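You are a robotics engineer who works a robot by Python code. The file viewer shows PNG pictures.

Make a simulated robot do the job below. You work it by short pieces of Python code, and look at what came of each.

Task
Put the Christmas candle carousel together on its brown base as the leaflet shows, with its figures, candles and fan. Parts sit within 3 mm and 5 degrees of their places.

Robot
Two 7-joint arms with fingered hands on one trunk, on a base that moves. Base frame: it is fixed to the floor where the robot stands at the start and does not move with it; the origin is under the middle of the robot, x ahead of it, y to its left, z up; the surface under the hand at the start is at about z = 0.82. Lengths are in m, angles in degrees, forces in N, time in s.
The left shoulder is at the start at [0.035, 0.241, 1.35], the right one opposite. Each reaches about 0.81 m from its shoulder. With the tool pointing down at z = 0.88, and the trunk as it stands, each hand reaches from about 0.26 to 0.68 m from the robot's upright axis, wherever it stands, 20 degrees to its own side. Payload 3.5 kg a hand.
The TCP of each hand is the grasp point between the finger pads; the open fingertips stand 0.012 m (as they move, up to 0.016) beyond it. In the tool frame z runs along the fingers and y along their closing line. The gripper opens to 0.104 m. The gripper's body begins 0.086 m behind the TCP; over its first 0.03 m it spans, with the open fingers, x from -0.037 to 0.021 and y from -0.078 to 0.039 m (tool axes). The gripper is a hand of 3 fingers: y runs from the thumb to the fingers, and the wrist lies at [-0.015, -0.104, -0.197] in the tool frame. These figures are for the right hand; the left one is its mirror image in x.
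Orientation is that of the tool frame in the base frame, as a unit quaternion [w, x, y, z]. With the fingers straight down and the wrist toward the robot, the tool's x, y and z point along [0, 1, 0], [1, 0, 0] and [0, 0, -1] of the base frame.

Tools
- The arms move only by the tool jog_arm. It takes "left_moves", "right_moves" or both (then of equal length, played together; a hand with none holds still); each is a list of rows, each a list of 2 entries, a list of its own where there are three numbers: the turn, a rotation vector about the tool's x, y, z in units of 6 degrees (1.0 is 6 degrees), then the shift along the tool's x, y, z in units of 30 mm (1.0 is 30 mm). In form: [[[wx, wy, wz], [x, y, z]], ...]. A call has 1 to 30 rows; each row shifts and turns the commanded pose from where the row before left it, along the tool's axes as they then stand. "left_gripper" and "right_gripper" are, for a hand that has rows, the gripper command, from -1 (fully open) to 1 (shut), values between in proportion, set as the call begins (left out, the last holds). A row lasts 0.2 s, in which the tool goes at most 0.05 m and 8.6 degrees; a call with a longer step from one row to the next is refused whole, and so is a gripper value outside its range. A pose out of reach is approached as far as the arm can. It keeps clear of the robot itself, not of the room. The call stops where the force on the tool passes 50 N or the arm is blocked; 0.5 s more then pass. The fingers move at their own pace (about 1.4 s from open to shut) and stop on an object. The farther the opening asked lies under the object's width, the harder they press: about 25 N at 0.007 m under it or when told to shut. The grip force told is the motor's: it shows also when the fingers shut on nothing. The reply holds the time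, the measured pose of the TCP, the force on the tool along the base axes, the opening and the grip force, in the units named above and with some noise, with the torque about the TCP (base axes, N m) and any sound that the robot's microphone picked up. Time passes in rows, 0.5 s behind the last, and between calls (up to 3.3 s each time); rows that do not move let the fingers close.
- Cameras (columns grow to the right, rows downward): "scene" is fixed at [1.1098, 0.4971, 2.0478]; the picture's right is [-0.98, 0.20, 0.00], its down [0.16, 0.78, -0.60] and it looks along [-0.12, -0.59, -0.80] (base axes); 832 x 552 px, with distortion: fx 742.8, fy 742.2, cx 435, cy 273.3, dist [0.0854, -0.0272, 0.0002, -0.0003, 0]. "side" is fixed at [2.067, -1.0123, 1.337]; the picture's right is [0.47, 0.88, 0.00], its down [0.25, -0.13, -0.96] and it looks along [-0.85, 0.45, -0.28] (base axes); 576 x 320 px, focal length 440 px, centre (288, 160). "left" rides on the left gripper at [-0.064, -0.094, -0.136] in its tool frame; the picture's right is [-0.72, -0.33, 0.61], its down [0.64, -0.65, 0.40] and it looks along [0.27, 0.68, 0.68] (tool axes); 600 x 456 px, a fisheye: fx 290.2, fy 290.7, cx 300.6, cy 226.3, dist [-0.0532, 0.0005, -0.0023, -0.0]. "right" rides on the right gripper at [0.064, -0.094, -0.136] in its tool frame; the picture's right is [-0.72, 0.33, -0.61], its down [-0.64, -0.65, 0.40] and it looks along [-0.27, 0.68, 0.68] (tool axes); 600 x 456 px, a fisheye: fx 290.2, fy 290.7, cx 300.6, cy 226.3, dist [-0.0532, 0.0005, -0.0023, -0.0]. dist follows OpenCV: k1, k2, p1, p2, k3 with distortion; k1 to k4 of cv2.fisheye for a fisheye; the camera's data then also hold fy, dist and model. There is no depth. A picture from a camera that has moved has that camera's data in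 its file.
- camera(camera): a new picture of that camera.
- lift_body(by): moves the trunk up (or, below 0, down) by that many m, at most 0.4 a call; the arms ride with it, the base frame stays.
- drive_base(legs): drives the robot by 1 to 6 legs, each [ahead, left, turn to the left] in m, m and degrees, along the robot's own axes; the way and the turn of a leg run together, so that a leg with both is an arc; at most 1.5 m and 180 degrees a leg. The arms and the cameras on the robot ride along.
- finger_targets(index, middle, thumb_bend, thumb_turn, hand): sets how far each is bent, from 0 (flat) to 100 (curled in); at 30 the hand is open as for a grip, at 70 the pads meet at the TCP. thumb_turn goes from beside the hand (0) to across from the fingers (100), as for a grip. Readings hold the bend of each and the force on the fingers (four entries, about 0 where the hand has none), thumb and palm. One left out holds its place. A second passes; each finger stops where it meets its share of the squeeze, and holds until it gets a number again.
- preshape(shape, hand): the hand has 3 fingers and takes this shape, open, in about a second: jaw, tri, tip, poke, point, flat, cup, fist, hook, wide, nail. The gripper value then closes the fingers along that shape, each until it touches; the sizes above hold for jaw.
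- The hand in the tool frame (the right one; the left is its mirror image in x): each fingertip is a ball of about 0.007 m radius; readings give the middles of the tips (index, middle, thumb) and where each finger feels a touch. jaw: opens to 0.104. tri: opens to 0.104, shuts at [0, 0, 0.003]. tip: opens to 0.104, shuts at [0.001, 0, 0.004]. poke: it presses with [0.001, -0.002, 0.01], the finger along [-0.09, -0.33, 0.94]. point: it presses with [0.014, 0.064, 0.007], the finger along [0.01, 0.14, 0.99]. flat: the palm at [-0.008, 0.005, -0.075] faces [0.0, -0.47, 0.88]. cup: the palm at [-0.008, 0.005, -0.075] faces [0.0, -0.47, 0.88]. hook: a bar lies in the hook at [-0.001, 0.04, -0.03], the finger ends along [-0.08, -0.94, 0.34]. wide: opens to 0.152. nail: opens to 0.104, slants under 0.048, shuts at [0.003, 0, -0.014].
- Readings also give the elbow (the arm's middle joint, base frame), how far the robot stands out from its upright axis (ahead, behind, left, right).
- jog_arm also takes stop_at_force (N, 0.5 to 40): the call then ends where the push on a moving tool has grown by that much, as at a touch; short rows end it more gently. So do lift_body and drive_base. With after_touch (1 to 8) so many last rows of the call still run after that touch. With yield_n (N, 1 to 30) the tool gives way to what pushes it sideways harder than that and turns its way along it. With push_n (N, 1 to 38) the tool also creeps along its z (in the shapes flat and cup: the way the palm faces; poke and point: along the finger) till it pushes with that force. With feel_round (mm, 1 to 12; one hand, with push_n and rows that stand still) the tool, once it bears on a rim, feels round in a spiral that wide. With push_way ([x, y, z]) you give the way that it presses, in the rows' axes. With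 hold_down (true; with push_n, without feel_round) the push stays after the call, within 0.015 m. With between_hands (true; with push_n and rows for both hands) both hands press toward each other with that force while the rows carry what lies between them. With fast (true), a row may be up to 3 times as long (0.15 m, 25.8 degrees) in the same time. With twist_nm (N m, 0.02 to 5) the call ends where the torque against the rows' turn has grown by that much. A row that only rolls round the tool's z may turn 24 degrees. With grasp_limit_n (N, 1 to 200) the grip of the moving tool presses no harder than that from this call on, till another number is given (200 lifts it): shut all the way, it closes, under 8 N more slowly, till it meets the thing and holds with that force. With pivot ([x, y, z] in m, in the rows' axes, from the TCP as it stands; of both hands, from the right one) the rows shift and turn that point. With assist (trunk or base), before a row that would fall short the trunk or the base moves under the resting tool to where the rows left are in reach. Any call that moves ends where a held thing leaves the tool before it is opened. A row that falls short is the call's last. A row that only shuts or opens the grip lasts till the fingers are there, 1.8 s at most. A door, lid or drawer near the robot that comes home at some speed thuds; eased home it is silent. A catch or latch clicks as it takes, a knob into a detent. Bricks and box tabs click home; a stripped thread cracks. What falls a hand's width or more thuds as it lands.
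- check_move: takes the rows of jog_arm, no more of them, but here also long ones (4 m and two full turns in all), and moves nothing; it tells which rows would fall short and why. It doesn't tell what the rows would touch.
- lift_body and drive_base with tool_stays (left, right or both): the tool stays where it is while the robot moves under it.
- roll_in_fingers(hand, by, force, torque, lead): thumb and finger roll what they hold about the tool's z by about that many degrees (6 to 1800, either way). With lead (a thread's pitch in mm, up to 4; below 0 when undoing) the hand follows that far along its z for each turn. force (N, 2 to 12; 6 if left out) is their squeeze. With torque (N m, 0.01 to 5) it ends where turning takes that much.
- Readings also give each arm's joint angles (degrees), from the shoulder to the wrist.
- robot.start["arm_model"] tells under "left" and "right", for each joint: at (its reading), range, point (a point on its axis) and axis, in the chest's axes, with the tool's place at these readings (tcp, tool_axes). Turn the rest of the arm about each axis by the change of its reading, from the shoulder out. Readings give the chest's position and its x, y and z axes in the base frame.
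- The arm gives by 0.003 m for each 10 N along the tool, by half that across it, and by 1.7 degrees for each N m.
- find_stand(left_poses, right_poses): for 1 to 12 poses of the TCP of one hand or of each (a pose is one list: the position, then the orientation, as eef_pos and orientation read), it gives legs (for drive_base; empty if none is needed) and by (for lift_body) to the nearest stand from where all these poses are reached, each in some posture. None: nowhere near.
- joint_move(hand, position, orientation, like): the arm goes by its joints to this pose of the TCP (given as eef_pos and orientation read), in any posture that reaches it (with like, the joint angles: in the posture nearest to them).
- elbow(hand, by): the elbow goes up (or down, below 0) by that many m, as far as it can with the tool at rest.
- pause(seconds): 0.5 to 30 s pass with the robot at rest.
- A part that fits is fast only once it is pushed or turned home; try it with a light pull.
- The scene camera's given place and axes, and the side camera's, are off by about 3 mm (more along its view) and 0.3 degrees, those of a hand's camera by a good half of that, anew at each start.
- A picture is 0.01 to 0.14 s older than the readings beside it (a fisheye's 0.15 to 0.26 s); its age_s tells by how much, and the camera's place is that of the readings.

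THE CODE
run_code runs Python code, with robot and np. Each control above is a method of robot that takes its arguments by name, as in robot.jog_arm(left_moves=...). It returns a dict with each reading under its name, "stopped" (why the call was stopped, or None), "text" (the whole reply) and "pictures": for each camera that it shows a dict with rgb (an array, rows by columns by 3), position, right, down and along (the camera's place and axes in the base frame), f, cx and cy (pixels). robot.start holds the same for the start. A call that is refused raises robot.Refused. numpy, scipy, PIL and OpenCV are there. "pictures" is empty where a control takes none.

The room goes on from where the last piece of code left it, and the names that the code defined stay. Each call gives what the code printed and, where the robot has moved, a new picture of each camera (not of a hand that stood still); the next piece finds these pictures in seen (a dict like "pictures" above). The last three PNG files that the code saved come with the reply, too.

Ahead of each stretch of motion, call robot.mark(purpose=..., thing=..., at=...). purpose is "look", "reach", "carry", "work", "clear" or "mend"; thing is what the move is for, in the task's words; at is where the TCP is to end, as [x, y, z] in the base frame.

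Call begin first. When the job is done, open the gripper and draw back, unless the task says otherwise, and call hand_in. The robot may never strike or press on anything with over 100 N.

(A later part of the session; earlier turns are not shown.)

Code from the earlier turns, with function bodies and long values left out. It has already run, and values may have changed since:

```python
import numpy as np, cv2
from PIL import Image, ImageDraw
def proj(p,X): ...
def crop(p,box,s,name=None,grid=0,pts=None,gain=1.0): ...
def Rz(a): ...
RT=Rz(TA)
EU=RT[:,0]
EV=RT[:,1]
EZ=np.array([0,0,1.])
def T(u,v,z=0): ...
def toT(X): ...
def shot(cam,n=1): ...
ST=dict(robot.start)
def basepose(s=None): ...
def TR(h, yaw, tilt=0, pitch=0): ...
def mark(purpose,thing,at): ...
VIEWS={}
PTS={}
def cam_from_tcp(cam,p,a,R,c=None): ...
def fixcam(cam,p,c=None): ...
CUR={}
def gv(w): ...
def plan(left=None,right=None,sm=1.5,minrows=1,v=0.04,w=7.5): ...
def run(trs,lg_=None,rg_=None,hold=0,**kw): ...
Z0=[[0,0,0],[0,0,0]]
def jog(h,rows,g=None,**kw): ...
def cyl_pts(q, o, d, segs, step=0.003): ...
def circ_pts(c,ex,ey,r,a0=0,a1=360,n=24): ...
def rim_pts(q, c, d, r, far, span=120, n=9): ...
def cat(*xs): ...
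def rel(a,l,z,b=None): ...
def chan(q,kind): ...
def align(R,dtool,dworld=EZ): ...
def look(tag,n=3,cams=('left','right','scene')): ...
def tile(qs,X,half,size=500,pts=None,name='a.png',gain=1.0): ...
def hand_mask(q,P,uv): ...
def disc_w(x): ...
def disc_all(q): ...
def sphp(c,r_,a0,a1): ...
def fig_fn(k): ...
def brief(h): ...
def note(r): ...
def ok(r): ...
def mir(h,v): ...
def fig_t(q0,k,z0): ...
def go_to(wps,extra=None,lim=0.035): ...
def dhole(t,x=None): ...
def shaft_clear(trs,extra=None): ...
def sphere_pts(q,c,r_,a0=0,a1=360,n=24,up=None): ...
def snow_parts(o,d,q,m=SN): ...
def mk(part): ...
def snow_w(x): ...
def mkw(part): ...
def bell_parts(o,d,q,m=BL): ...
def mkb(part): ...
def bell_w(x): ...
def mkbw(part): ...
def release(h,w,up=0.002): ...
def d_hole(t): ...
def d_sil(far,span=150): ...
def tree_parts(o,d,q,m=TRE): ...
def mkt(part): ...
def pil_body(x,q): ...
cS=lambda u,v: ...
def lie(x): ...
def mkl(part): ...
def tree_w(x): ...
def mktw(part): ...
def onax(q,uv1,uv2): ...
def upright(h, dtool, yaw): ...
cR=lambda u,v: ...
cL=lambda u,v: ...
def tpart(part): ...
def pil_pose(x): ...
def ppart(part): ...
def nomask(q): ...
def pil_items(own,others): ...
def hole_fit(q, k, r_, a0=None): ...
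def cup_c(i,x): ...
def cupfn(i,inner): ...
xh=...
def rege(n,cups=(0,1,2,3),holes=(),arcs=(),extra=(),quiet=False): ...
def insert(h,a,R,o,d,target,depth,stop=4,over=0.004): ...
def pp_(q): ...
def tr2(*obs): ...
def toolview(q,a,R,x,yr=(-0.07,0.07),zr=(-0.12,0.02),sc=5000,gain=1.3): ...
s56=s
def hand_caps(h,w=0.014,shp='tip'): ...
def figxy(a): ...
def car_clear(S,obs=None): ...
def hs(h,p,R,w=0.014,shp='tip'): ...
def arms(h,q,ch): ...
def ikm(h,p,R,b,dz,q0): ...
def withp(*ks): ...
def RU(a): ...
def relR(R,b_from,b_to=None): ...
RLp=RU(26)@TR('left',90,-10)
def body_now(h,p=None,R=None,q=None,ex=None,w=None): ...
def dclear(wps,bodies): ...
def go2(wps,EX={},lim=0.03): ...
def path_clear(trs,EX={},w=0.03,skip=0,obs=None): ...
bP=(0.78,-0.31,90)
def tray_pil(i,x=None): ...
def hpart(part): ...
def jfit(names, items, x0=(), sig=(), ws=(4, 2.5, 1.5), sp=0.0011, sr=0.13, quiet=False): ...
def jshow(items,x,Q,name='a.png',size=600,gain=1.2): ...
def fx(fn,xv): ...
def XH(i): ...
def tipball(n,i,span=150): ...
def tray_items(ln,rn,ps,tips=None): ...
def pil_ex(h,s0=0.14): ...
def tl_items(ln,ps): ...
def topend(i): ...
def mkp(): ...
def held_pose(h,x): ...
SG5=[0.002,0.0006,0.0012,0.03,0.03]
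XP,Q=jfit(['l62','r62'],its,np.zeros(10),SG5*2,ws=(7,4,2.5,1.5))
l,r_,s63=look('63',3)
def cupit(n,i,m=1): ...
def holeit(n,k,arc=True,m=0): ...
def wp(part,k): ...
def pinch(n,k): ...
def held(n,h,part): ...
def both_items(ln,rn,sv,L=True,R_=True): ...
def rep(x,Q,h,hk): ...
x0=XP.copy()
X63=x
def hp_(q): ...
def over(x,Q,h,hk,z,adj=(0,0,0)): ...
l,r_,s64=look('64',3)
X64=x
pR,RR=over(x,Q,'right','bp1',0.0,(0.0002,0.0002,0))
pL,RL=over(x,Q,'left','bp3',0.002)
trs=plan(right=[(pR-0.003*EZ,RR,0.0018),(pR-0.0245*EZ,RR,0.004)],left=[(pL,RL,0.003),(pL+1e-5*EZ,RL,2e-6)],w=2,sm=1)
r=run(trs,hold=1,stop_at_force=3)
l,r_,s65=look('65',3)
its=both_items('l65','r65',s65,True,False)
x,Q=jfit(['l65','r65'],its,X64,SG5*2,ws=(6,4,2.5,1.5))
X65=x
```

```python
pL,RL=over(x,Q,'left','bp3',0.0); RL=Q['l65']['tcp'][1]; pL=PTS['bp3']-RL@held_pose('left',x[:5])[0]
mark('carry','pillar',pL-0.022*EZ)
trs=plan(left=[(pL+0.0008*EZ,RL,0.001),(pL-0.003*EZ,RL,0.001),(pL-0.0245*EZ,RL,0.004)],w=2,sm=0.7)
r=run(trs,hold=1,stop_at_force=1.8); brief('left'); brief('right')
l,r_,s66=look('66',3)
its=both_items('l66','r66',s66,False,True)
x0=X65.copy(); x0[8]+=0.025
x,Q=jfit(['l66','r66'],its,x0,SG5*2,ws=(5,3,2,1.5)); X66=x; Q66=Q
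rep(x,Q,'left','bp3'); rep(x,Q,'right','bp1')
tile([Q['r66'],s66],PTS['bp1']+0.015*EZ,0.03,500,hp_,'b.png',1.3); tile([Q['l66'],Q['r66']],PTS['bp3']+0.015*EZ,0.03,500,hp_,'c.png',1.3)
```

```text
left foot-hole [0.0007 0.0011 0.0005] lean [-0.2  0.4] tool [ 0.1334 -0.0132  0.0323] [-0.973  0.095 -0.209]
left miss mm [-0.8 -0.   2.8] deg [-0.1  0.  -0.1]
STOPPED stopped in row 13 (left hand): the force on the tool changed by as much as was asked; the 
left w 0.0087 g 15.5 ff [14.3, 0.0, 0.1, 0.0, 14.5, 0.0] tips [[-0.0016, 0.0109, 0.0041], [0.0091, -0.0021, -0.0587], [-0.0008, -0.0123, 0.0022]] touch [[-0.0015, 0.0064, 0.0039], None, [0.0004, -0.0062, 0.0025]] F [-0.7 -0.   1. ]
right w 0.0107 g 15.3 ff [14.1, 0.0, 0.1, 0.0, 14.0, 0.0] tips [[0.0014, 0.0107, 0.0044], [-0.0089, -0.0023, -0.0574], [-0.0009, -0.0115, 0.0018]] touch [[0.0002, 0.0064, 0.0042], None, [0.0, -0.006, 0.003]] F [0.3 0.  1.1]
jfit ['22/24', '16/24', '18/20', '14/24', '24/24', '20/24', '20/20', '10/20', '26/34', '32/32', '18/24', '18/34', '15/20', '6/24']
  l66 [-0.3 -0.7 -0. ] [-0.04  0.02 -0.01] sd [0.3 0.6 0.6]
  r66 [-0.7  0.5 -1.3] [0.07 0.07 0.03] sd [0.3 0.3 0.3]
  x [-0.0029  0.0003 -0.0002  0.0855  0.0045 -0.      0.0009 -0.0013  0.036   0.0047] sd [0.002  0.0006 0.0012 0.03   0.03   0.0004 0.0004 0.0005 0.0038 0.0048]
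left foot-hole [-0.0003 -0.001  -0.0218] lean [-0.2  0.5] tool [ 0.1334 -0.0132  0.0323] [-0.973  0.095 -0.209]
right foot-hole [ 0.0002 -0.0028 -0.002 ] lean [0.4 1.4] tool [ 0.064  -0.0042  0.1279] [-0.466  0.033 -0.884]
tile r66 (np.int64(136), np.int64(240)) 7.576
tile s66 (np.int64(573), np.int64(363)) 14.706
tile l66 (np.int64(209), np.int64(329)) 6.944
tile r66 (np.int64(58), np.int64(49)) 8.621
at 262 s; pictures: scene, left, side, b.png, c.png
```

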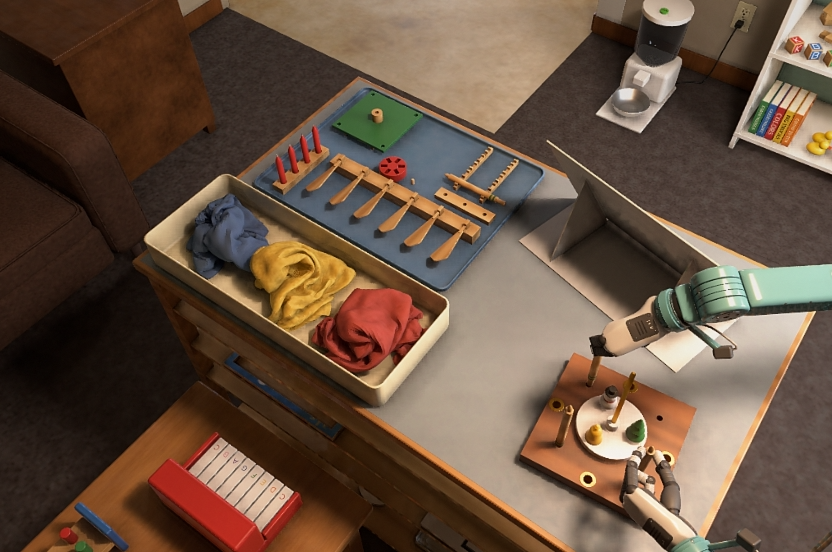

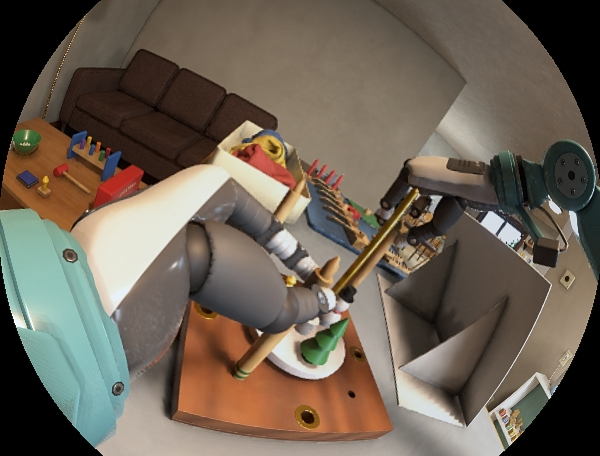

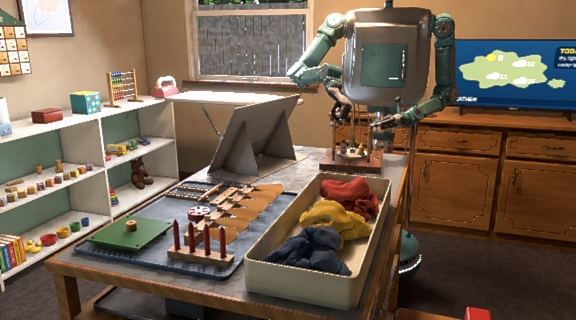

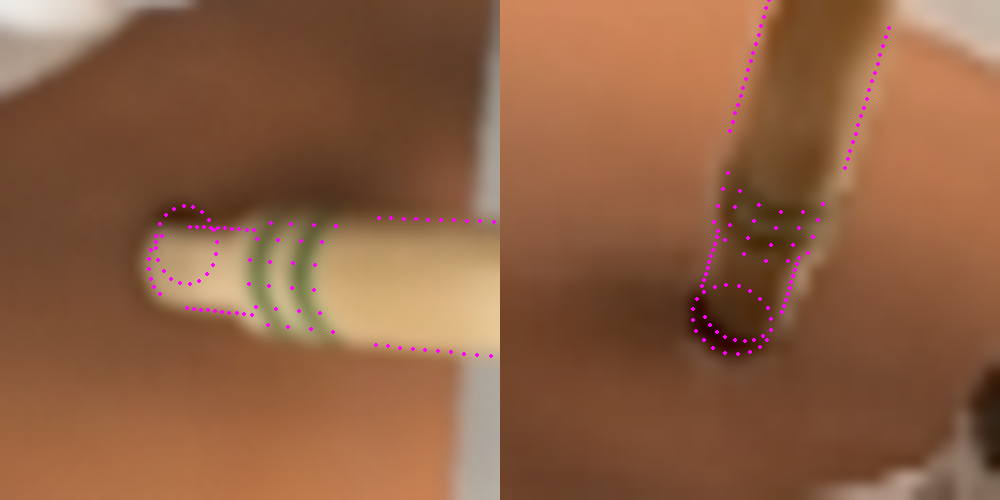

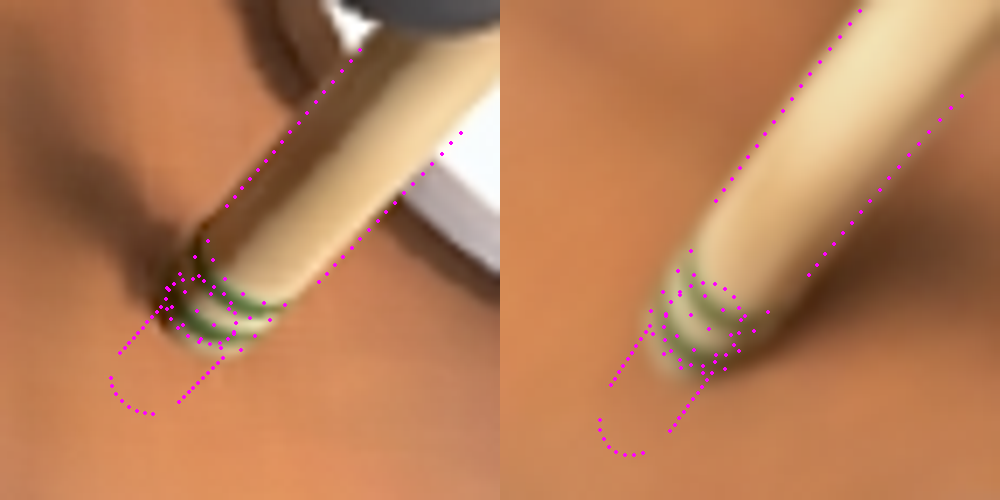

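```python
def r_items(rn): return [cupit(rn,0),cupit(rn,1),cupit(rn,3),holeit(rn,'bp4',False)]+[(rn,'col',held(rn,'right',p_),1) for p_ in('ten','low','up')]+[(rn,'GR',held(rn,'right','rings'),0)]
best=None
for ds in(-0.002,-0.003):
    x0=X66.copy(); x0[5]=ds; x0[6:8]=0
    x,Q=jfit(['r66'],r_items('r66'),x0,SG5+[0.0001,0.0005,0.0007,0.03,0.03],ws=(4,2.5,1.5),quiet=True); a,R,ot,dt_=rep(x,Q,'right','bp1'); zf=(a+R@ot-PTS['bp1'])[2]
    best=(best or [])+[(ds,zf)]
DS=np.interp(0.0,[best[0][1],best[1][1]],[best[0][0],best[1][0]]) if best[0][1]<0<best[1][1] else best[0][0]-best[0][1]*(best[1][0]-best[0][0])/(best[1][1]-best[0][1]); print('DS',DS)
x0[5]=DS; SGR=SG5+[0.0002,0.0005,0.0007,0.03,0.03]
x,Q=jfit(['r66'],r_items('r66'),x0,SGR,ws=(4,2.5,1.5)); a,R,ot,dt_=rep(x,Q,'right','bp1'); X66=x
CUR['right']=(a,R); Rh=align(R,dt_); pR=PTS['bp1']+0.0015*EZ-Rh@ot
mark('mend','pillar',pR)
trs=plan(right=[(a+0.002*EZ,R,0.002),(pR,Rh,0.002)],w=2,sm=0.7)
r=run(trs,hold=2); ok(r); brief('right')
l,r_,s67=look('67',3)
x0=X66.copy(); x0[6:8]=0
x,Q=jfit(['r67'],r_items('r67'),x0,SGR,ws=(5,3,2,1.5)); X67=x; Q67=Q; rep(x,Q,'right','bp1')
def hr_(q): n=[n for n in Q if n[0]=='r'][0]; return np.vstack([held(n,'right',p_)(x,q,Q)[0] for p_ in('ten','rings','end','low')]+[circ_pts(PTS['bp1'],EU,EV,xh[0],0,360,20)[0]])
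tile([Q['r67'],s67],PTS['bp1']+0.015*EZ,0.03,600,hr_,'b.png',1.3)
```

```text
right foot-hole [-0.0014 -0.0029 -0.0001] lean [0.6 1.4] tool [ 0.0642 -0.0051  0.1256] [-0.467  0.034 -0.883]
right foot-hole [-0.0024 -0.003   0.0009] lean [1.  1.4] tool [ 0.0645 -0.0057  0.1243] [-0.473  0.038 -0.88 ]
DS -0.0021004849038368354
jfit ['16/24', '24/24', '20/24', '20/20', '10/20', '26/34', '32/32', '19/24']
  r66 [-0.7  0.5 -1.3] [0.06 0.06 0.03] sd [0.3 0.3 0.3]
  x [-0.0029  0.0003 -0.0002  0.0855  0.0045 -0.0021  0.0001 -0.0004  0.0378  0.0019] sd [0.002  0.0006 0.0012 0.03   0.03   0.0002 0.0004 0.0004 0.0039 0.0048]
right foot-hole [-0.0015 -0.0029 -0.    ] lean [0.6 1.4] tool [ 0.0642 -0.0052  0.1255] [-0.468  0.035 -0.883]
right miss mm [ 1.8 -2.1  1. ] deg [-0.2 -0.1  0.2]
right w 0.0106 g 7.1 ff [6.8, 0.0, 0.0, 0.1, 7.1, 0.0] tips [[0.0012, 0.0118, 0.0043], [-0.0089, -0.0018, -0.0584], [0.0008, -0.0123, 0.0031]] touch [[0.0002, 0.0061, 0.0039], None, [0.0001, -0.0061, 0.0027]] F [-0.1 -0.1 -0.1]
jfit ['15/24', '24/24', '18/24', '20/20', '10/20', '23/34', '31/32', '20/24']
  r67 [-1.1  0.6 -1.7] [0.06 0.05 0.11] sd [0.3 0.3 0.3]
  x [-0.0029  0.0003 -0.0002  0.0855  0.0045 -0.0021  0.0004 -0.0002 -0.0022 -0.0165] sd [0.002  0.0006 0.0012 0.03   0.03   0.0002 0.0004 0.0005 0.0038 0.0049]
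right foot-hole [0.0009 0.0066 0.002 ] lean [-0.2 -2.4] tool [0.0667 0.0006 0.1243] [-0.484 -0.005 -0.875]
tile r67 (np.int64(133), np.int64(242)) 9.091
tile s67 (np.int64(573), np.int64(363)) 17.647
at 263 s; pictures: scene, side, b.png
```

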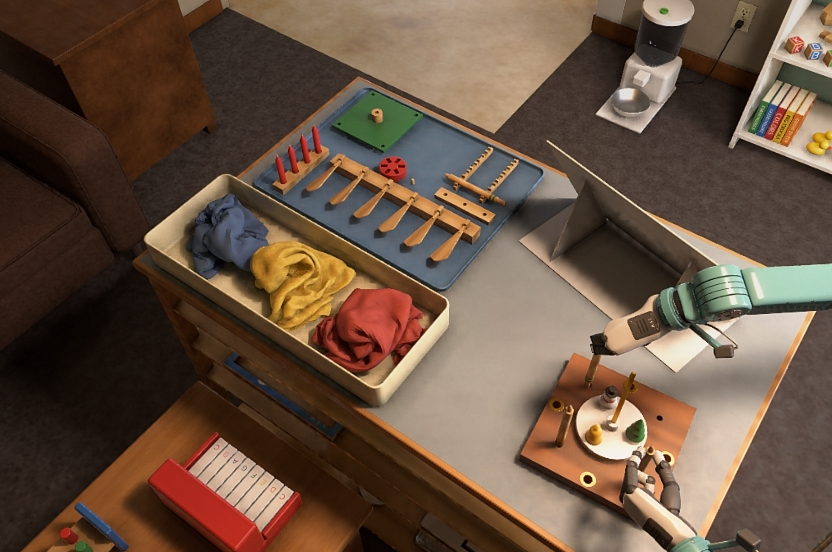

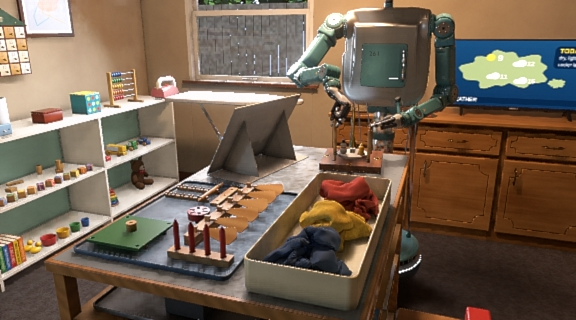

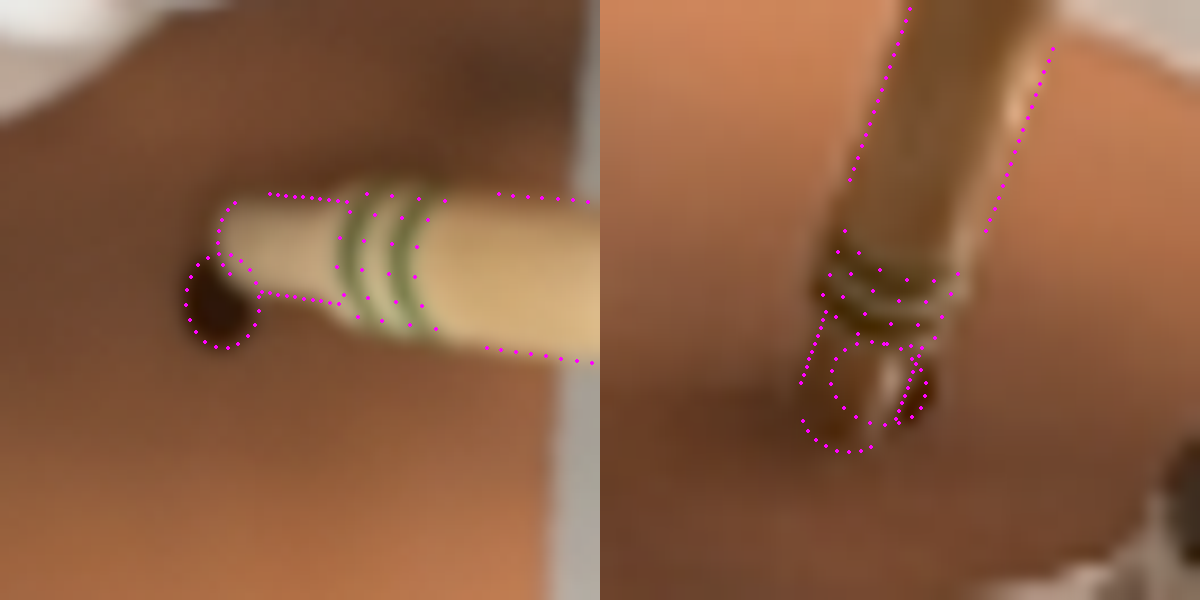

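```python
pR,RR=over(x,Q,'right','bp1',0.0015)
trs=plan(right=[(pR,RR,0.002)],w=2,sm=0.7)
r=run(trs,hold=2); ok(r); brief('right')
l,r_,s68=look('68',3)
x0=X67.copy(); x0[6:8]=0
x,Q=jfit(['r68'],r_items('r68'),x0,SGR,ws=(5,3,2,1.5)); X68=x; Q68=Q; rep(x,Q,'right','bp1')
tile([Q['r68'],s68],PTS['bp1']+0.015*EZ,0.03,600,hr_,'b.png',1.3)
```

```text
right foot-hole [0.0009 0.0066 0.002 ] lean [-0.2 -2.4] tool [0.0667 0.0006 0.1243] [-0.484 -0.005 -0.875]
right miss mm [-1.5 -0.9  1.2] deg [ 0.  -0.   0.1]
right w 0.011 g 7.1 ff [5.3, 0.0, 0.0, 0.1, 5.6, 0.0] tips [[0.0012, 0.0118, 0.0043], [-0.0089, -0.0018, -0.0584], [0.0008, -0.0123, 0.0031]] touch [[0.0003, 0.0071, 0.004], None, [-0.0007, -0.006, 0.0032]] F [-0.1 -0.1  0. ]
jfit ['15/24', '24/24', '21/24', '20/20', '15/20', '27/34', '31/32', '19/24']
  r68 [ 0.2  0.6 -2.1] [ 0.02 -0.01  0.05] sd [0.3 0.3 0.3]
  x [-0.0029  0.0003 -0.0002  0.0855  0.0045 -0.002   0.     -0.0006  0.0171 -0.0115] sd [0.002  0.0006 0.0012 0.03   0.03   0.0002 0.0004 0.0005 0.0039 0.0049]
right foot-hole [-0.0013 -0.0032  0.0009] lean [0.2 1. ] tool [ 0.0657 -0.0024  0.1248] [-0.48   0.014 -0.877]
tile r68 (np.int64(136), np.int64(236)) 9.091
tile s68 (np.int64(573), np.int64(363)) 17.647
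at 264 s; pictures: scene, side, b.png
```

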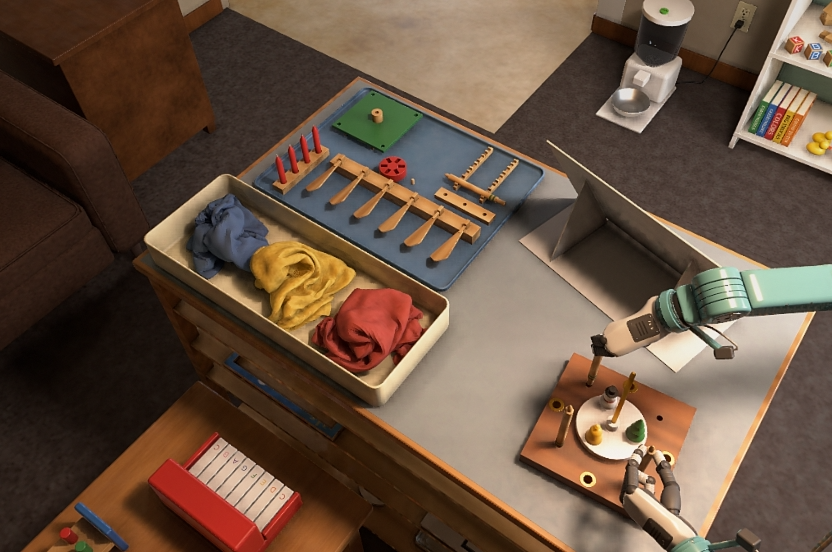

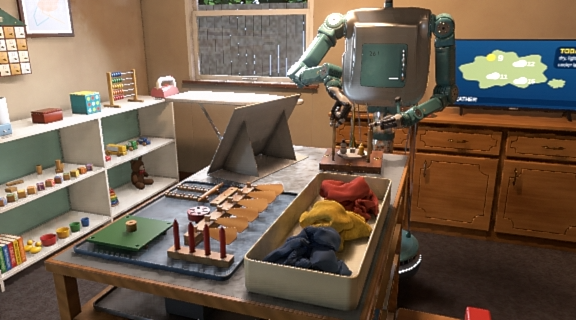

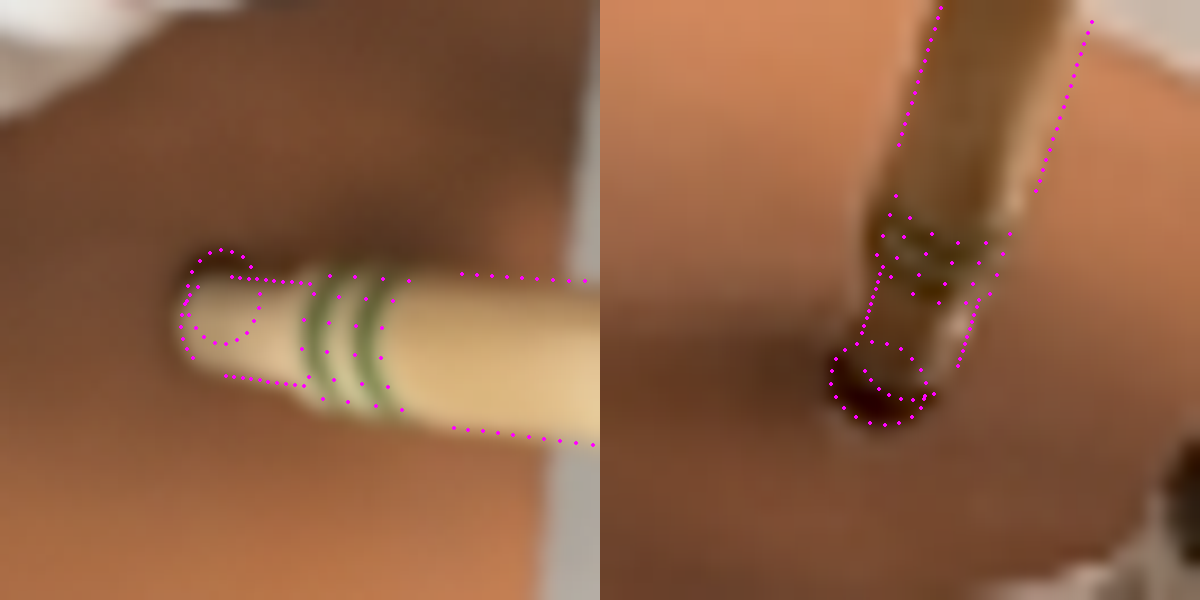

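```python
def r_meas(tag,xprev):
    global x,Q,sv
    l,r_,sv=look(tag,3,('right','scene','left'))[0],None,None
    sv=fixcam('scene',shot('scene',3)); sv['name']='s'+tag
    x0=xprev.copy(); x0[6:8]=0
    x,Q=jfit(['r'+tag],r_items('r'+tag),x0,SGR,ws=(5,3,2,1.5),quiet=True); a,R,ot,dt_=rep(x,Q,'right','bp1'); CUR['right']=(a,R); return a,R,(a+R@ot-PTS['bp1'])
a,R,ot,dt_=rep(x,Q,'right','bp1'); e=a+R@ot-PTS['bp1']; CUR['right']=(a,R)
trs=plan(right=[(a-e*[1,1,0]+0.0003*EZ,R,0.0012)],sm=0.7); r=run(trs,hold=2); ok(r); brief('right')
a,R,e=r_meas('69',X68); X69=x
tile([Q['r69'],sv],PTS['bp1']+0.015*EZ,0.03,600,hr_,'b.png',1.3)
if np.linalg.norm(e[:2])<1.1e-3:
    mark('carry','pillar',a-0.023*EZ); p0=a-e
    trs=plan(right=[(p0+0.0005*EZ,R,0.001),(p0-0.003*EZ,R,0.001),(p0-0.0245*EZ,R,0.004)],sm=0.7); r=run(trs,hold=1,stop_at_force=1.8); brief('right')
```

```text
right foot-hole [-0.0013 -0.0032  0.0009] lean [0.2 1. ] tool [ 0.0657 -0.0024  0.1248] [-0.48   0.014 -0.877]
right miss mm [ 0.2 -0.2  0.5] deg [-0.  0.  0.]
right w 0.011 g 7.0 ff [5.3, 0.0, 0.0, 0.1, 5.6, 0.0] tips [[0.0012, 0.0118, 0.0043], [-0.0089, -0.0018, -0.0584], [0.0008, -0.0123, 0.0031]] touch [[0.0, 0.0063, 0.0041], None, [-0.0006, -0.0062, 0.0028]] F [-0.2  0.6 -0.5]
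right foot-hole [-0.0004 -0.0002  0.0014] lean [0.2 1. ] tool [ 0.0657 -0.0024  0.1248] [-0.48   0.014 -0.877]
tile r69 (np.int64(134), np.int64(239)) 9.091
tile s69 (np.int64(573), np.int64(363)) 17.647
right miss mm [ 1.6  0.5 26.7] deg [ 0.1 -0.   0.1]
STOPPED stopped in row 5 (right hand): the force on the tool changed by as much as was asked; the 
right w 0.0118 g 8.8 ff [7.5, 0.0, 0.0, 0.0, 8.0, 0.1] tips [[0.0012, 0.0109, 0.0039], [-0.0089, -0.0018, -0.0584], [-0.0001, -0.012, 0.0033]] touch [[-0.0001, 0.0073, 0.0034], None, [-0.0005, -0.0069, 0.0032]] F [-0.1  0.5  0.2]
at 267 s; pictures: scene, right, side, b.png
```

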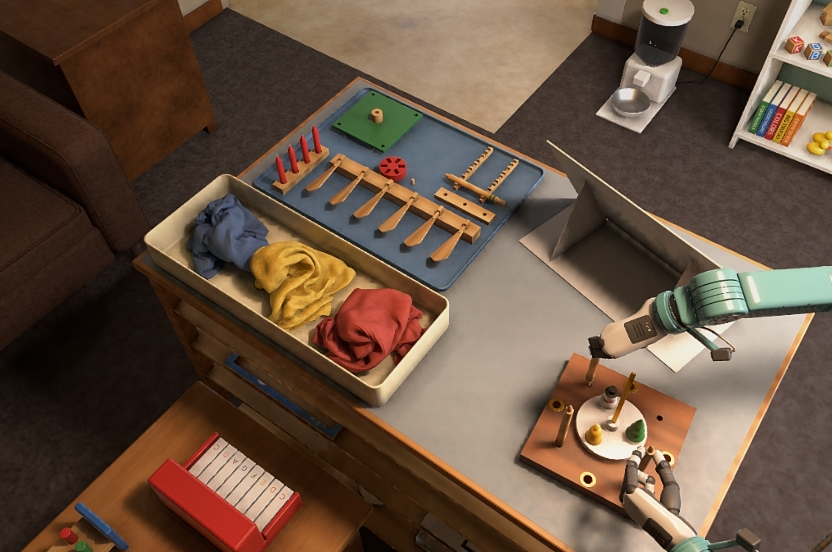

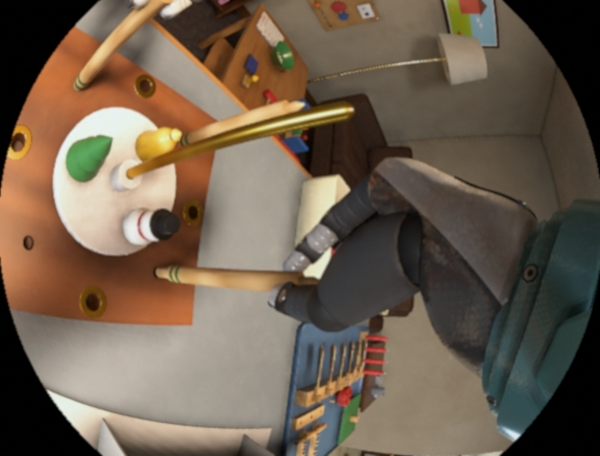

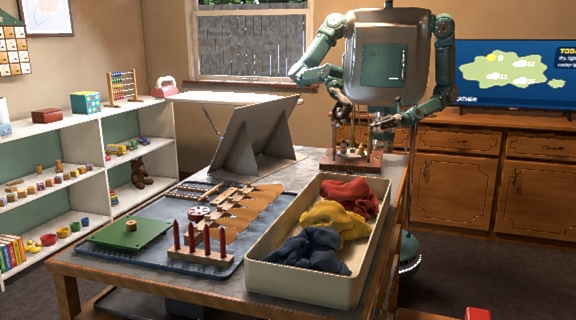

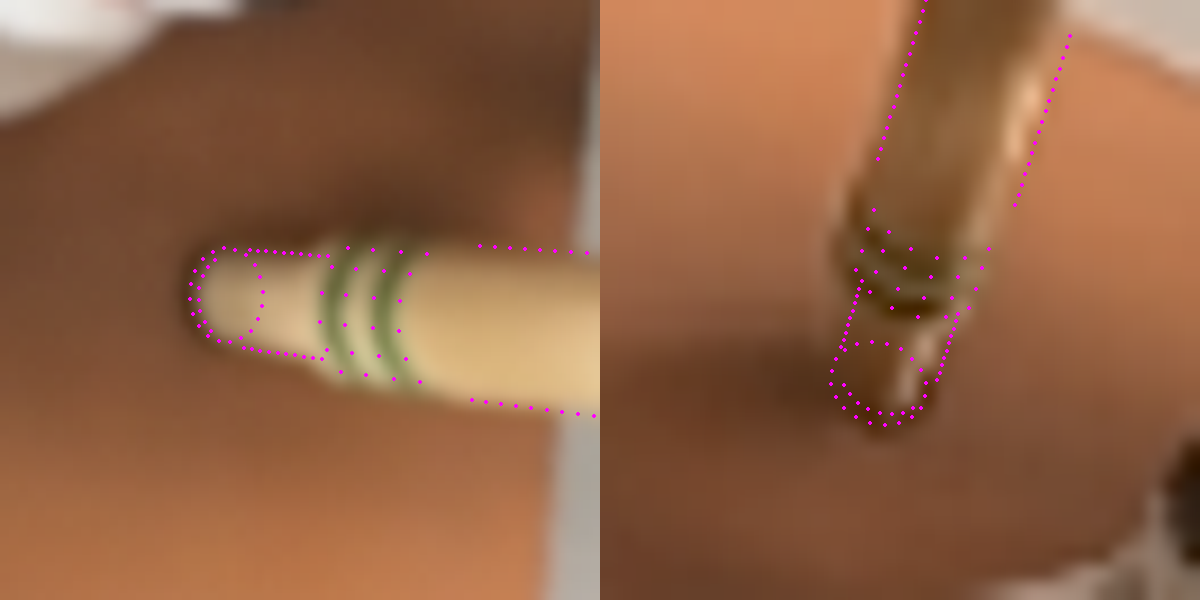

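```python
print(r['text'][-500:])
r_=look('70',5,('right',))[0]; sv=fixcam('scene',shot('scene',10)); sv['name']='s70'
x0=X69.copy(); x0[6:8]=0
x,Q=jfit(['r70'],r_items('r70'),x0,SGR,ws=(5,3,2,1.5)); rep(x,Q,'right','bp1'); X70=x
def chtile(q,kind,X,half,size,pts=None,lo=None,hi=None):
    im=chan(q,kind); uv=proj(q,X); u,v=uv.round().astype(int); sub=im[v-half:v+half,u-half:u+half]; lo=np.percentile(sub,2) if lo is None else lo; hi=np.percentile(sub,98) if hi is None else hi
    q2=dict(q); q2['rgb']=np.repeat(np.clip((im-lo)/(hi-lo)*255,0,255)[...,None],3,2).astype(np.uint8)
    return np.array(crop(q2,(u-half,v-half,u+half,v+half),size/(2*half),None,0,None if pts is None else proj(q,pts),1.0).resize((size,size)))
Image.fromarray(np.hstack([chtile(sv,k,PTS['bp1']+0.025*EZ,18,600,hr_(sv)) for k in('gold','lum')]+[chtile(s56,'lum',PTS['bp1']+0.025*EZ,18,600,circ_pts(PTS['bp1'],EU,EV,xh[0],0,360,20)[0])])).save('a.png')
tile([Q['r70']],PTS['bp1']+0.015*EZ,0.03,600,hr_,'b.png',1.3)
```

```text
191, 1.141]
right joints allow a turn about the tool's z of: [80.0, -120.0]
trunk travel left (down, up): [-0.445, 0.309]
robot x, y, heading: [0.4096, 0.3923, -45.8]
stands out: [0.576, 0.24, 0.343, 0.429]
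chest position: [0.4187, 0.3784, 1.3516]
chest axes: [[0.6973, -0.7156, -0.0407], [0.7162, 0.6979, 0.0], [0.0284, -0.0291, 0.9992]]
stopped in row 5 (right hand): the force on the tool changed by as much as was asked; the commanded pose now lies on the row's line, as far along as the tool got
jfit ['16/24', '24/24', '19/24', '20/20', '10/20', '28/34', '31/32', '19/24']
  r70 [-0.6 -0.  -1.6] [0.06 0.05 0.04] sd [0.3 0.3 0.3]
  x [-0.0029  0.0003 -0.0002  0.0855  0.0045 -0.002  -0.     -0.0007  0.0188 -0.0091] sd [0.002  0.0006 0.0012 0.03   0.03   0.0002 0.0004 0.0005 0.0039 0.0049]
right foot-hole [0.0011 0.0004 0.0001] lean [0.2 1.1] tool [ 0.0653 -0.0027  0.1251] [-0.478  0.016 -0.878]
tile r70 (np.int64(134), np.int64(240)) 9.091
at 267 s; pictures: a.png, b.png
```

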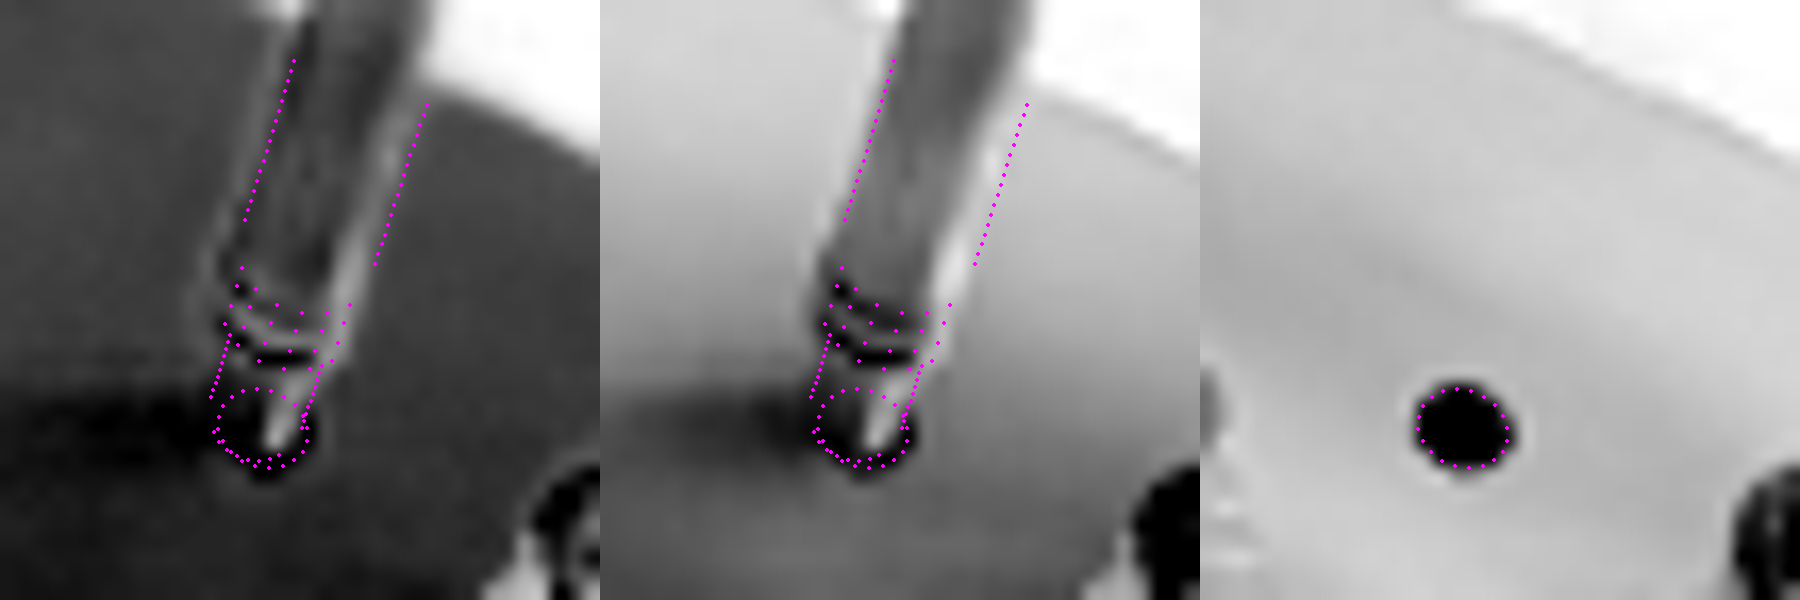

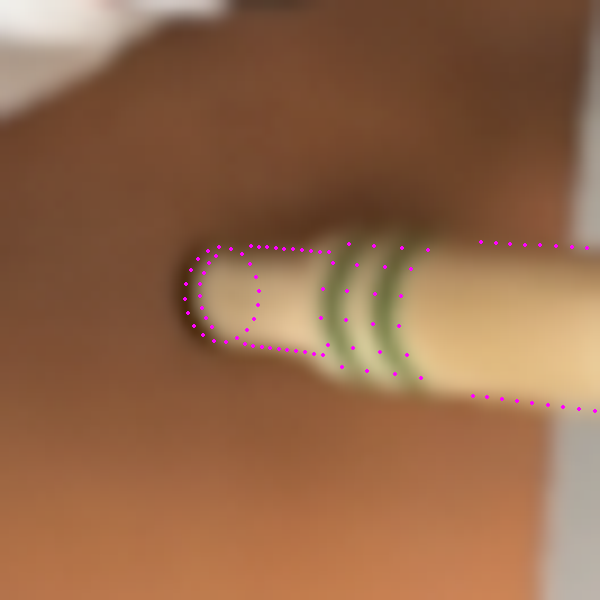

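```python
a,R=Q['r70']['tcp']; CUR['right']=(a,R)
trs=plan(right=[(a-0.0017*EU-0.0003*EV+0.0001*EZ,R,0.001)],sm=0.7); r=run(trs,hold=1); ok(r); brief('right')
a,R,e=r_meas('71',X70); X71=x; sv=fixcam('scene',shot('scene',8))
Image.fromarray(np.hstack([chtile(sv,k,PTS['bp1']+0.025*EZ,18,600,hr_(sv)) for k in('gold','lum')])).save('a.png')
tile([Q['r71']],PTS['bp1']+0.015*EZ,0.03,600,hr_,'b.png',1.3)
```

```text
right miss mm [ 0.6 -1.7  1.1] deg [-0.1  0.   0. ]
right w 0.0108 g 8.9 ff [7.5, 0.0, 0.0, 0.0, 8.0, 0.1] tips [[0.0012, 0.012, 0.0039], [-0.0089, -0.0018, -0.0584], [-0.0001, -0.012, 0.0033]] touch [[-0.0004, 0.0069, 0.0037], None, [-0.0012, -0.0069, 0.003]] F [ 0.2 -0.3  0.2]
right foot-hole [0.0011 0.0001 0.0008] lean [-0.4  0.9] tool [ 0.0647 -0.0016  0.1254] [-0.474  0.008 -0.881]
tile r71 (np.int64(135), np.int64(240)) 9.091
at 268 s; pictures: scene, side, a.png, b.png
```

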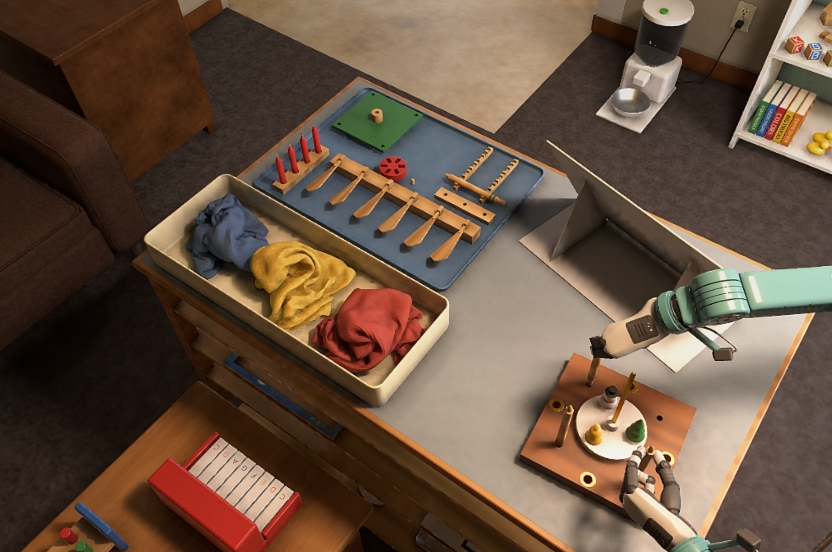

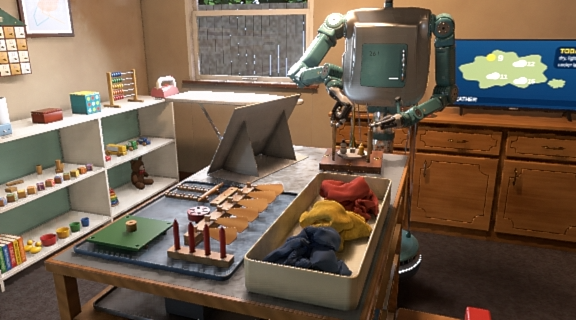

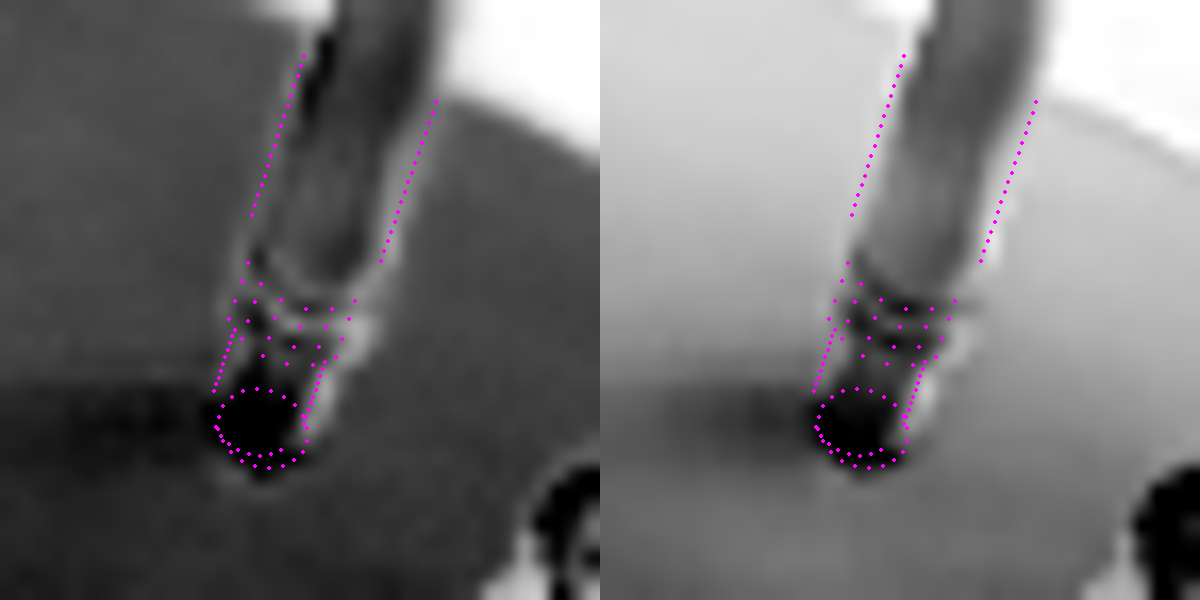

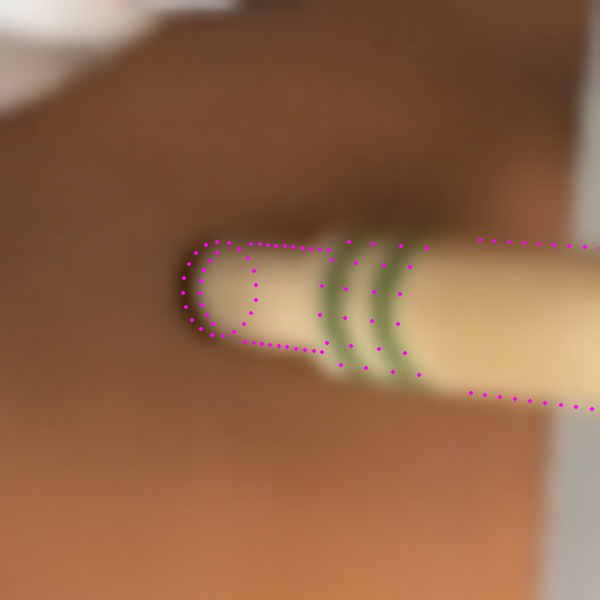

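```python
OBST=withp('bp3'); b=basepose(); a,R=Q66['l66']['tcp']; Rv=Rz(-12)@relR(RLp,bP); pv=rel(0.47,0.19,1.01)
def mkp():
    CUR['left']=(a,R); return plan(left=[(a-R[:,2]*0.03+0.012*EZ,R,0.015),(a-R[:,2]*0.07+0.04*EZ,R,0.03),(pv,Rv)])
trs=mkp(); path_clear(trs,{},0.03)
qv=cam_from_tcp('left',VIEWS['l66']['p'],pv,Rv); print(toT(qv['position']),proj(qv,PTS['bp1']),hand_mask(dict(qv,tcp=(pv,Rv),hand='left',tips=np.array([[0,.022,.004],[0,0,-.05],[0,-.022,.003]])),PTS['bp1'][None]+0.01*EZ,None))
ray=np.array([[*(qv['position']+(PTS['bp1']+0.005*EZ-qv['position'])*t_),0] for t_ in np.linspace(0,0.97,200)]); print({k:round(v,3) for k,v in car_clear(ray).items()})
```

```text
left ik 0.0000 margin 19 j4 [ 26  47 -58 122 -15 -63  63] bp3:7 bp3:7 bp3:12 bp3:21 bp3:38 bp3:59 bp3:68 bp3:73 bp3:81 bp3:90 bp3:100 bp3:111 bp3:122 bp3:134 bp3:146 bp3:159 bp2:164 bp3:166 bp3:164
hands 0.131
[0.0319 0.728  1.0804] [542.0698 111.3823] [ True]
{'shaft': 0.007, 'disc': 0.006, 'snow': 0.002, 'bell': 0.014, 'tree': 0.028, 'base': 0.011, 'bp2': 0.075, 'bp3': 0.015}
at 268 s; pictures: none, as the robot has not moved
```

```python
res=[]
for u_ in(0.18,0.21,0.24):
  for v_ in(0.68,0.72):
    for yw,tl in((10,45),(0,40),(-10,30),(15,60)):
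        pv=T(u_,v_,1.03); Rv=TR('left',yw,tl); qv=cam_from_tcp('left',VIEWS['l66']['p'],pv,Rv); uv=proj(qv,PTS['bp1'])
        vis=hand_mask(dict(qv,tcp=(pv,Rv),hand='left',tips=np.array([[0,.022,.004],[0,0,-.05],[0,-.022,.003]])),PTS['bp1'][None]+np.outer([0,0.03],EZ),None).all()
        ray=np.array([[*(qv['position']+(PTS['bp1']+0.002*EZ-qv['position'])*t_),0] for t_ in np.linspace(0,0.97,200)]); c=car_clear(ray); c.pop('base'); c.pop('disc')
        q,e,m,j=ikm('left',pv,Rv,b,0,np.array(ST['left_joint angles'])); cc=car_clear(hs('left',pv,Rv,0.03))
        if vis and min(c.values())>0.008: print(u_,v_,yw,tl,toT(qv['position']).round(3),uv.round(),'ray %.3f'%min(c.values()),'m %.0f'%m,'clear %.3f'%min(cc.values()))
```

```text
0.18 0.72 10 45 [0.078 0.754 1.174] [441. 285.] ray 0.010 m 28 clear 0.117
0.18 0.72 0 40 [0.085 0.759 1.178] [432. 255.] ray 0.011 m 32 clear 0.120
0.18 0.72 -10 30 [0.089 0.749 1.182] [429. 218.] ray 0.011 m 34 clear 0.117
0.18 0.72 15 60 [0.066 0.78  1.155] [409. 327.] ray 0.011 m 31 clear 0.115
0.21 0.68 10 45 [0.108 0.714 1.174] [428. 305.] ray 0.010 m 35 clear 0.077
0.21 0.68 0 40 [0.115 0.719 1.178] [424. 277.] ray 0.012 m 39 clear 0.074
0.21 0.68 -10 30 [0.119 0.709 1.182] [425. 242.] ray 0.011 m 41 clear 0.071
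0.21 0.68 15 60 [0.096 0.74  1.155] [395. 343.] ray 0.011 m 37 clear 0.078
0.21 0.72 10 45 [0.108 0.754 1.174] [449. 300.] ray 0.014 m 35 clear 0.112
0.21 0.72 0 40 [0.115 0.759 1.178] [443. 269.] ray 0.015 m 39 clear 0.109
0.21 0.72 -10 30 [0.119 0.749 1.182] [442. 229.] ray 0.015 m 41 clear 0.106
0.21 0.72 15 60 [0.096 0.78  1.155] [415. 342.] ray 0.014 m 37 clear 0.114
0.24 0.68 10 45 [0.138 0.714 1.174] [436. 321.] ray 0.015 m 42 clear 0.072
0.24 0.68 0 40 [0.145 0.719 1.178] [434. 292.] ray 0.016 m 46 clear 0.068
0.24 0.68 -10 30 [0.149 0.709 1.182] [439. 255.] ray 0.016 m 49 clear 0.065
0.24 0.68 15 60 [0.126 0.74  1.155] [400. 360.] ray 0.015 m 43 clear 0.073
0.24 0.72 10 45 [0.138 0.754 1.174] [456. 316.] ray 0.018 m 42 clear 0.108
0.24 0.72 0 40 [0.145 0.759 1.178] [453. 283.] ray 0.019 m 46 clear 0.105
0.24 0.72 -10 30 [0.149 0.749 1.182] [456. 241.] ray 0.019 m 49 clear 0.102
0.24 0.72 15 60 [0.126 0.78  1.155] [420. 358.] ray 0.018 m 44 clear 0.108
at 268 s; pictures: none, as the robot has not moved
```

```python
pv=T(0.22,0.71,0.99); Rv=TR('left',0,45)
def mkp():
    CUR['left']=(a,R); return plan(left=[(a-R[:,2]*0.03+0.008*EZ,R,0.015),(a-R[:,2]*0.065+0.02*EZ,R,0.03),(pv,Rv)])
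trs=mkp(); path_clear(trs,{},0.03)
mark('clear','pillar',pv)
r=jog('left',[Z0],gv(0.032)); brief('left'); assert max(ST['left_finger forces'])<1
trs=mkp(); r=run(trs,hold=2); ok(r); brief('right')
l,r_,sv=look('72',5)
Image.fromarray(l['rgb'].astype(np.uint8)).resize((1200,912),Image.BICUBIC).save('a.png')
its=r_items('r72')+[cupit('l72',0),cupit('l72',1),cupit('l72',3),holeit('l72','bp1')]+[('l72','col',held('r72','right',p_),1) for p_ in('ten','low','up')]+[('l72','GR',held('r72','right','rings'),0)]
x0=X71.copy(); x0[6:8]=0
x,Q=jfit(['l72','r72'],its,x0,SG5+[0.0015,0.0005,0.0007,0.03,0.03],ws=(4,2.5,1.5)); X72=x; rep(x,Q,'right','bp1')
tile([Q['l72'],Q['r72'],sv],PTS['bp1']+0.015*EZ,0.03,600,hr_,'b.png',1.3)
```

```text
left ik 0.0000 margin 32 j2 [  67   48 -100   95   25  -11  107] bp3:7 bp3:7 bp3:12 bp3:22 bp3:40 bp3:52 bp3:56 bp3:65 bp3:78 bp2:88 bp2:89 bp2:90
hands 0.131
left w 0.0299 g 0.1 ff [0.0, 0.1, 0.0, 0.1, 0.1, 0.1] tips [[-0.0007, 0.0222, 0.0035], [0.0086, -0.0045, -0.0478], [-0.0002, -0.0241, 0.003]] touch None F [-0.1  0.   0.5]
left miss mm [-0.6  1.9 -0.6] deg [-0.1  0.1  0. ]
right w 0.0098 g 6.9 ff [5.4, 0.0, 0.1, 0.0, 5.5, 0.0] tips [[0.0012, 0.012, 0.0039], [-0.0089, -0.0018, -0.0584], [0.0008, -0.0124, 0.0029]] touch [[-0.0005, 0.0069, 0.0053], None, [-0.0006, -0.0061, 0.0035]] F [-0.3  0.4 -0. ]
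jfit ['14/24', '23/24', '18/24', '20/20', '11/20', '27/34', '31/32', '18/24', '15/24', '17/24', '16/24', '10/14', '10/20', '24/34', '26/32', '18/24']
  l72 [ 1.2 -0.4  0.9] [-0.03  0.02  0.09] sd [0.3 0.4 0.7]
  r72 [-0.6  0.1 -1. ] [ 0.02 -0.01  0.04] sd [0.3 0.3 0.3]
  x [-0.0029  0.0003 -0.0002  0.0855  0.0045 -0.0006 -0.     -0.0007  0.0192 -0.0064] sd [0.002  0.0006 0.0012 0.03   0.03   0.0004 0.0002 0.0003 0.0024 0.0031]
right foot-hole [-0.0003 -0.0011 -0.001 ] lean [-0.   1.2] tool [ 0.0657 -0.0028  0.1265] [-0.475  0.016 -0.88 ]
tile l72 (np.int64(425), np.int64(245)) 15.789
tile r72 (np.int64(135), np.int64(239)) 9.091
tile s72 (np.int64(573), np.int64(363)) 17.647
at 272 s; pictures: scene, left, side, a.png, b.png
```

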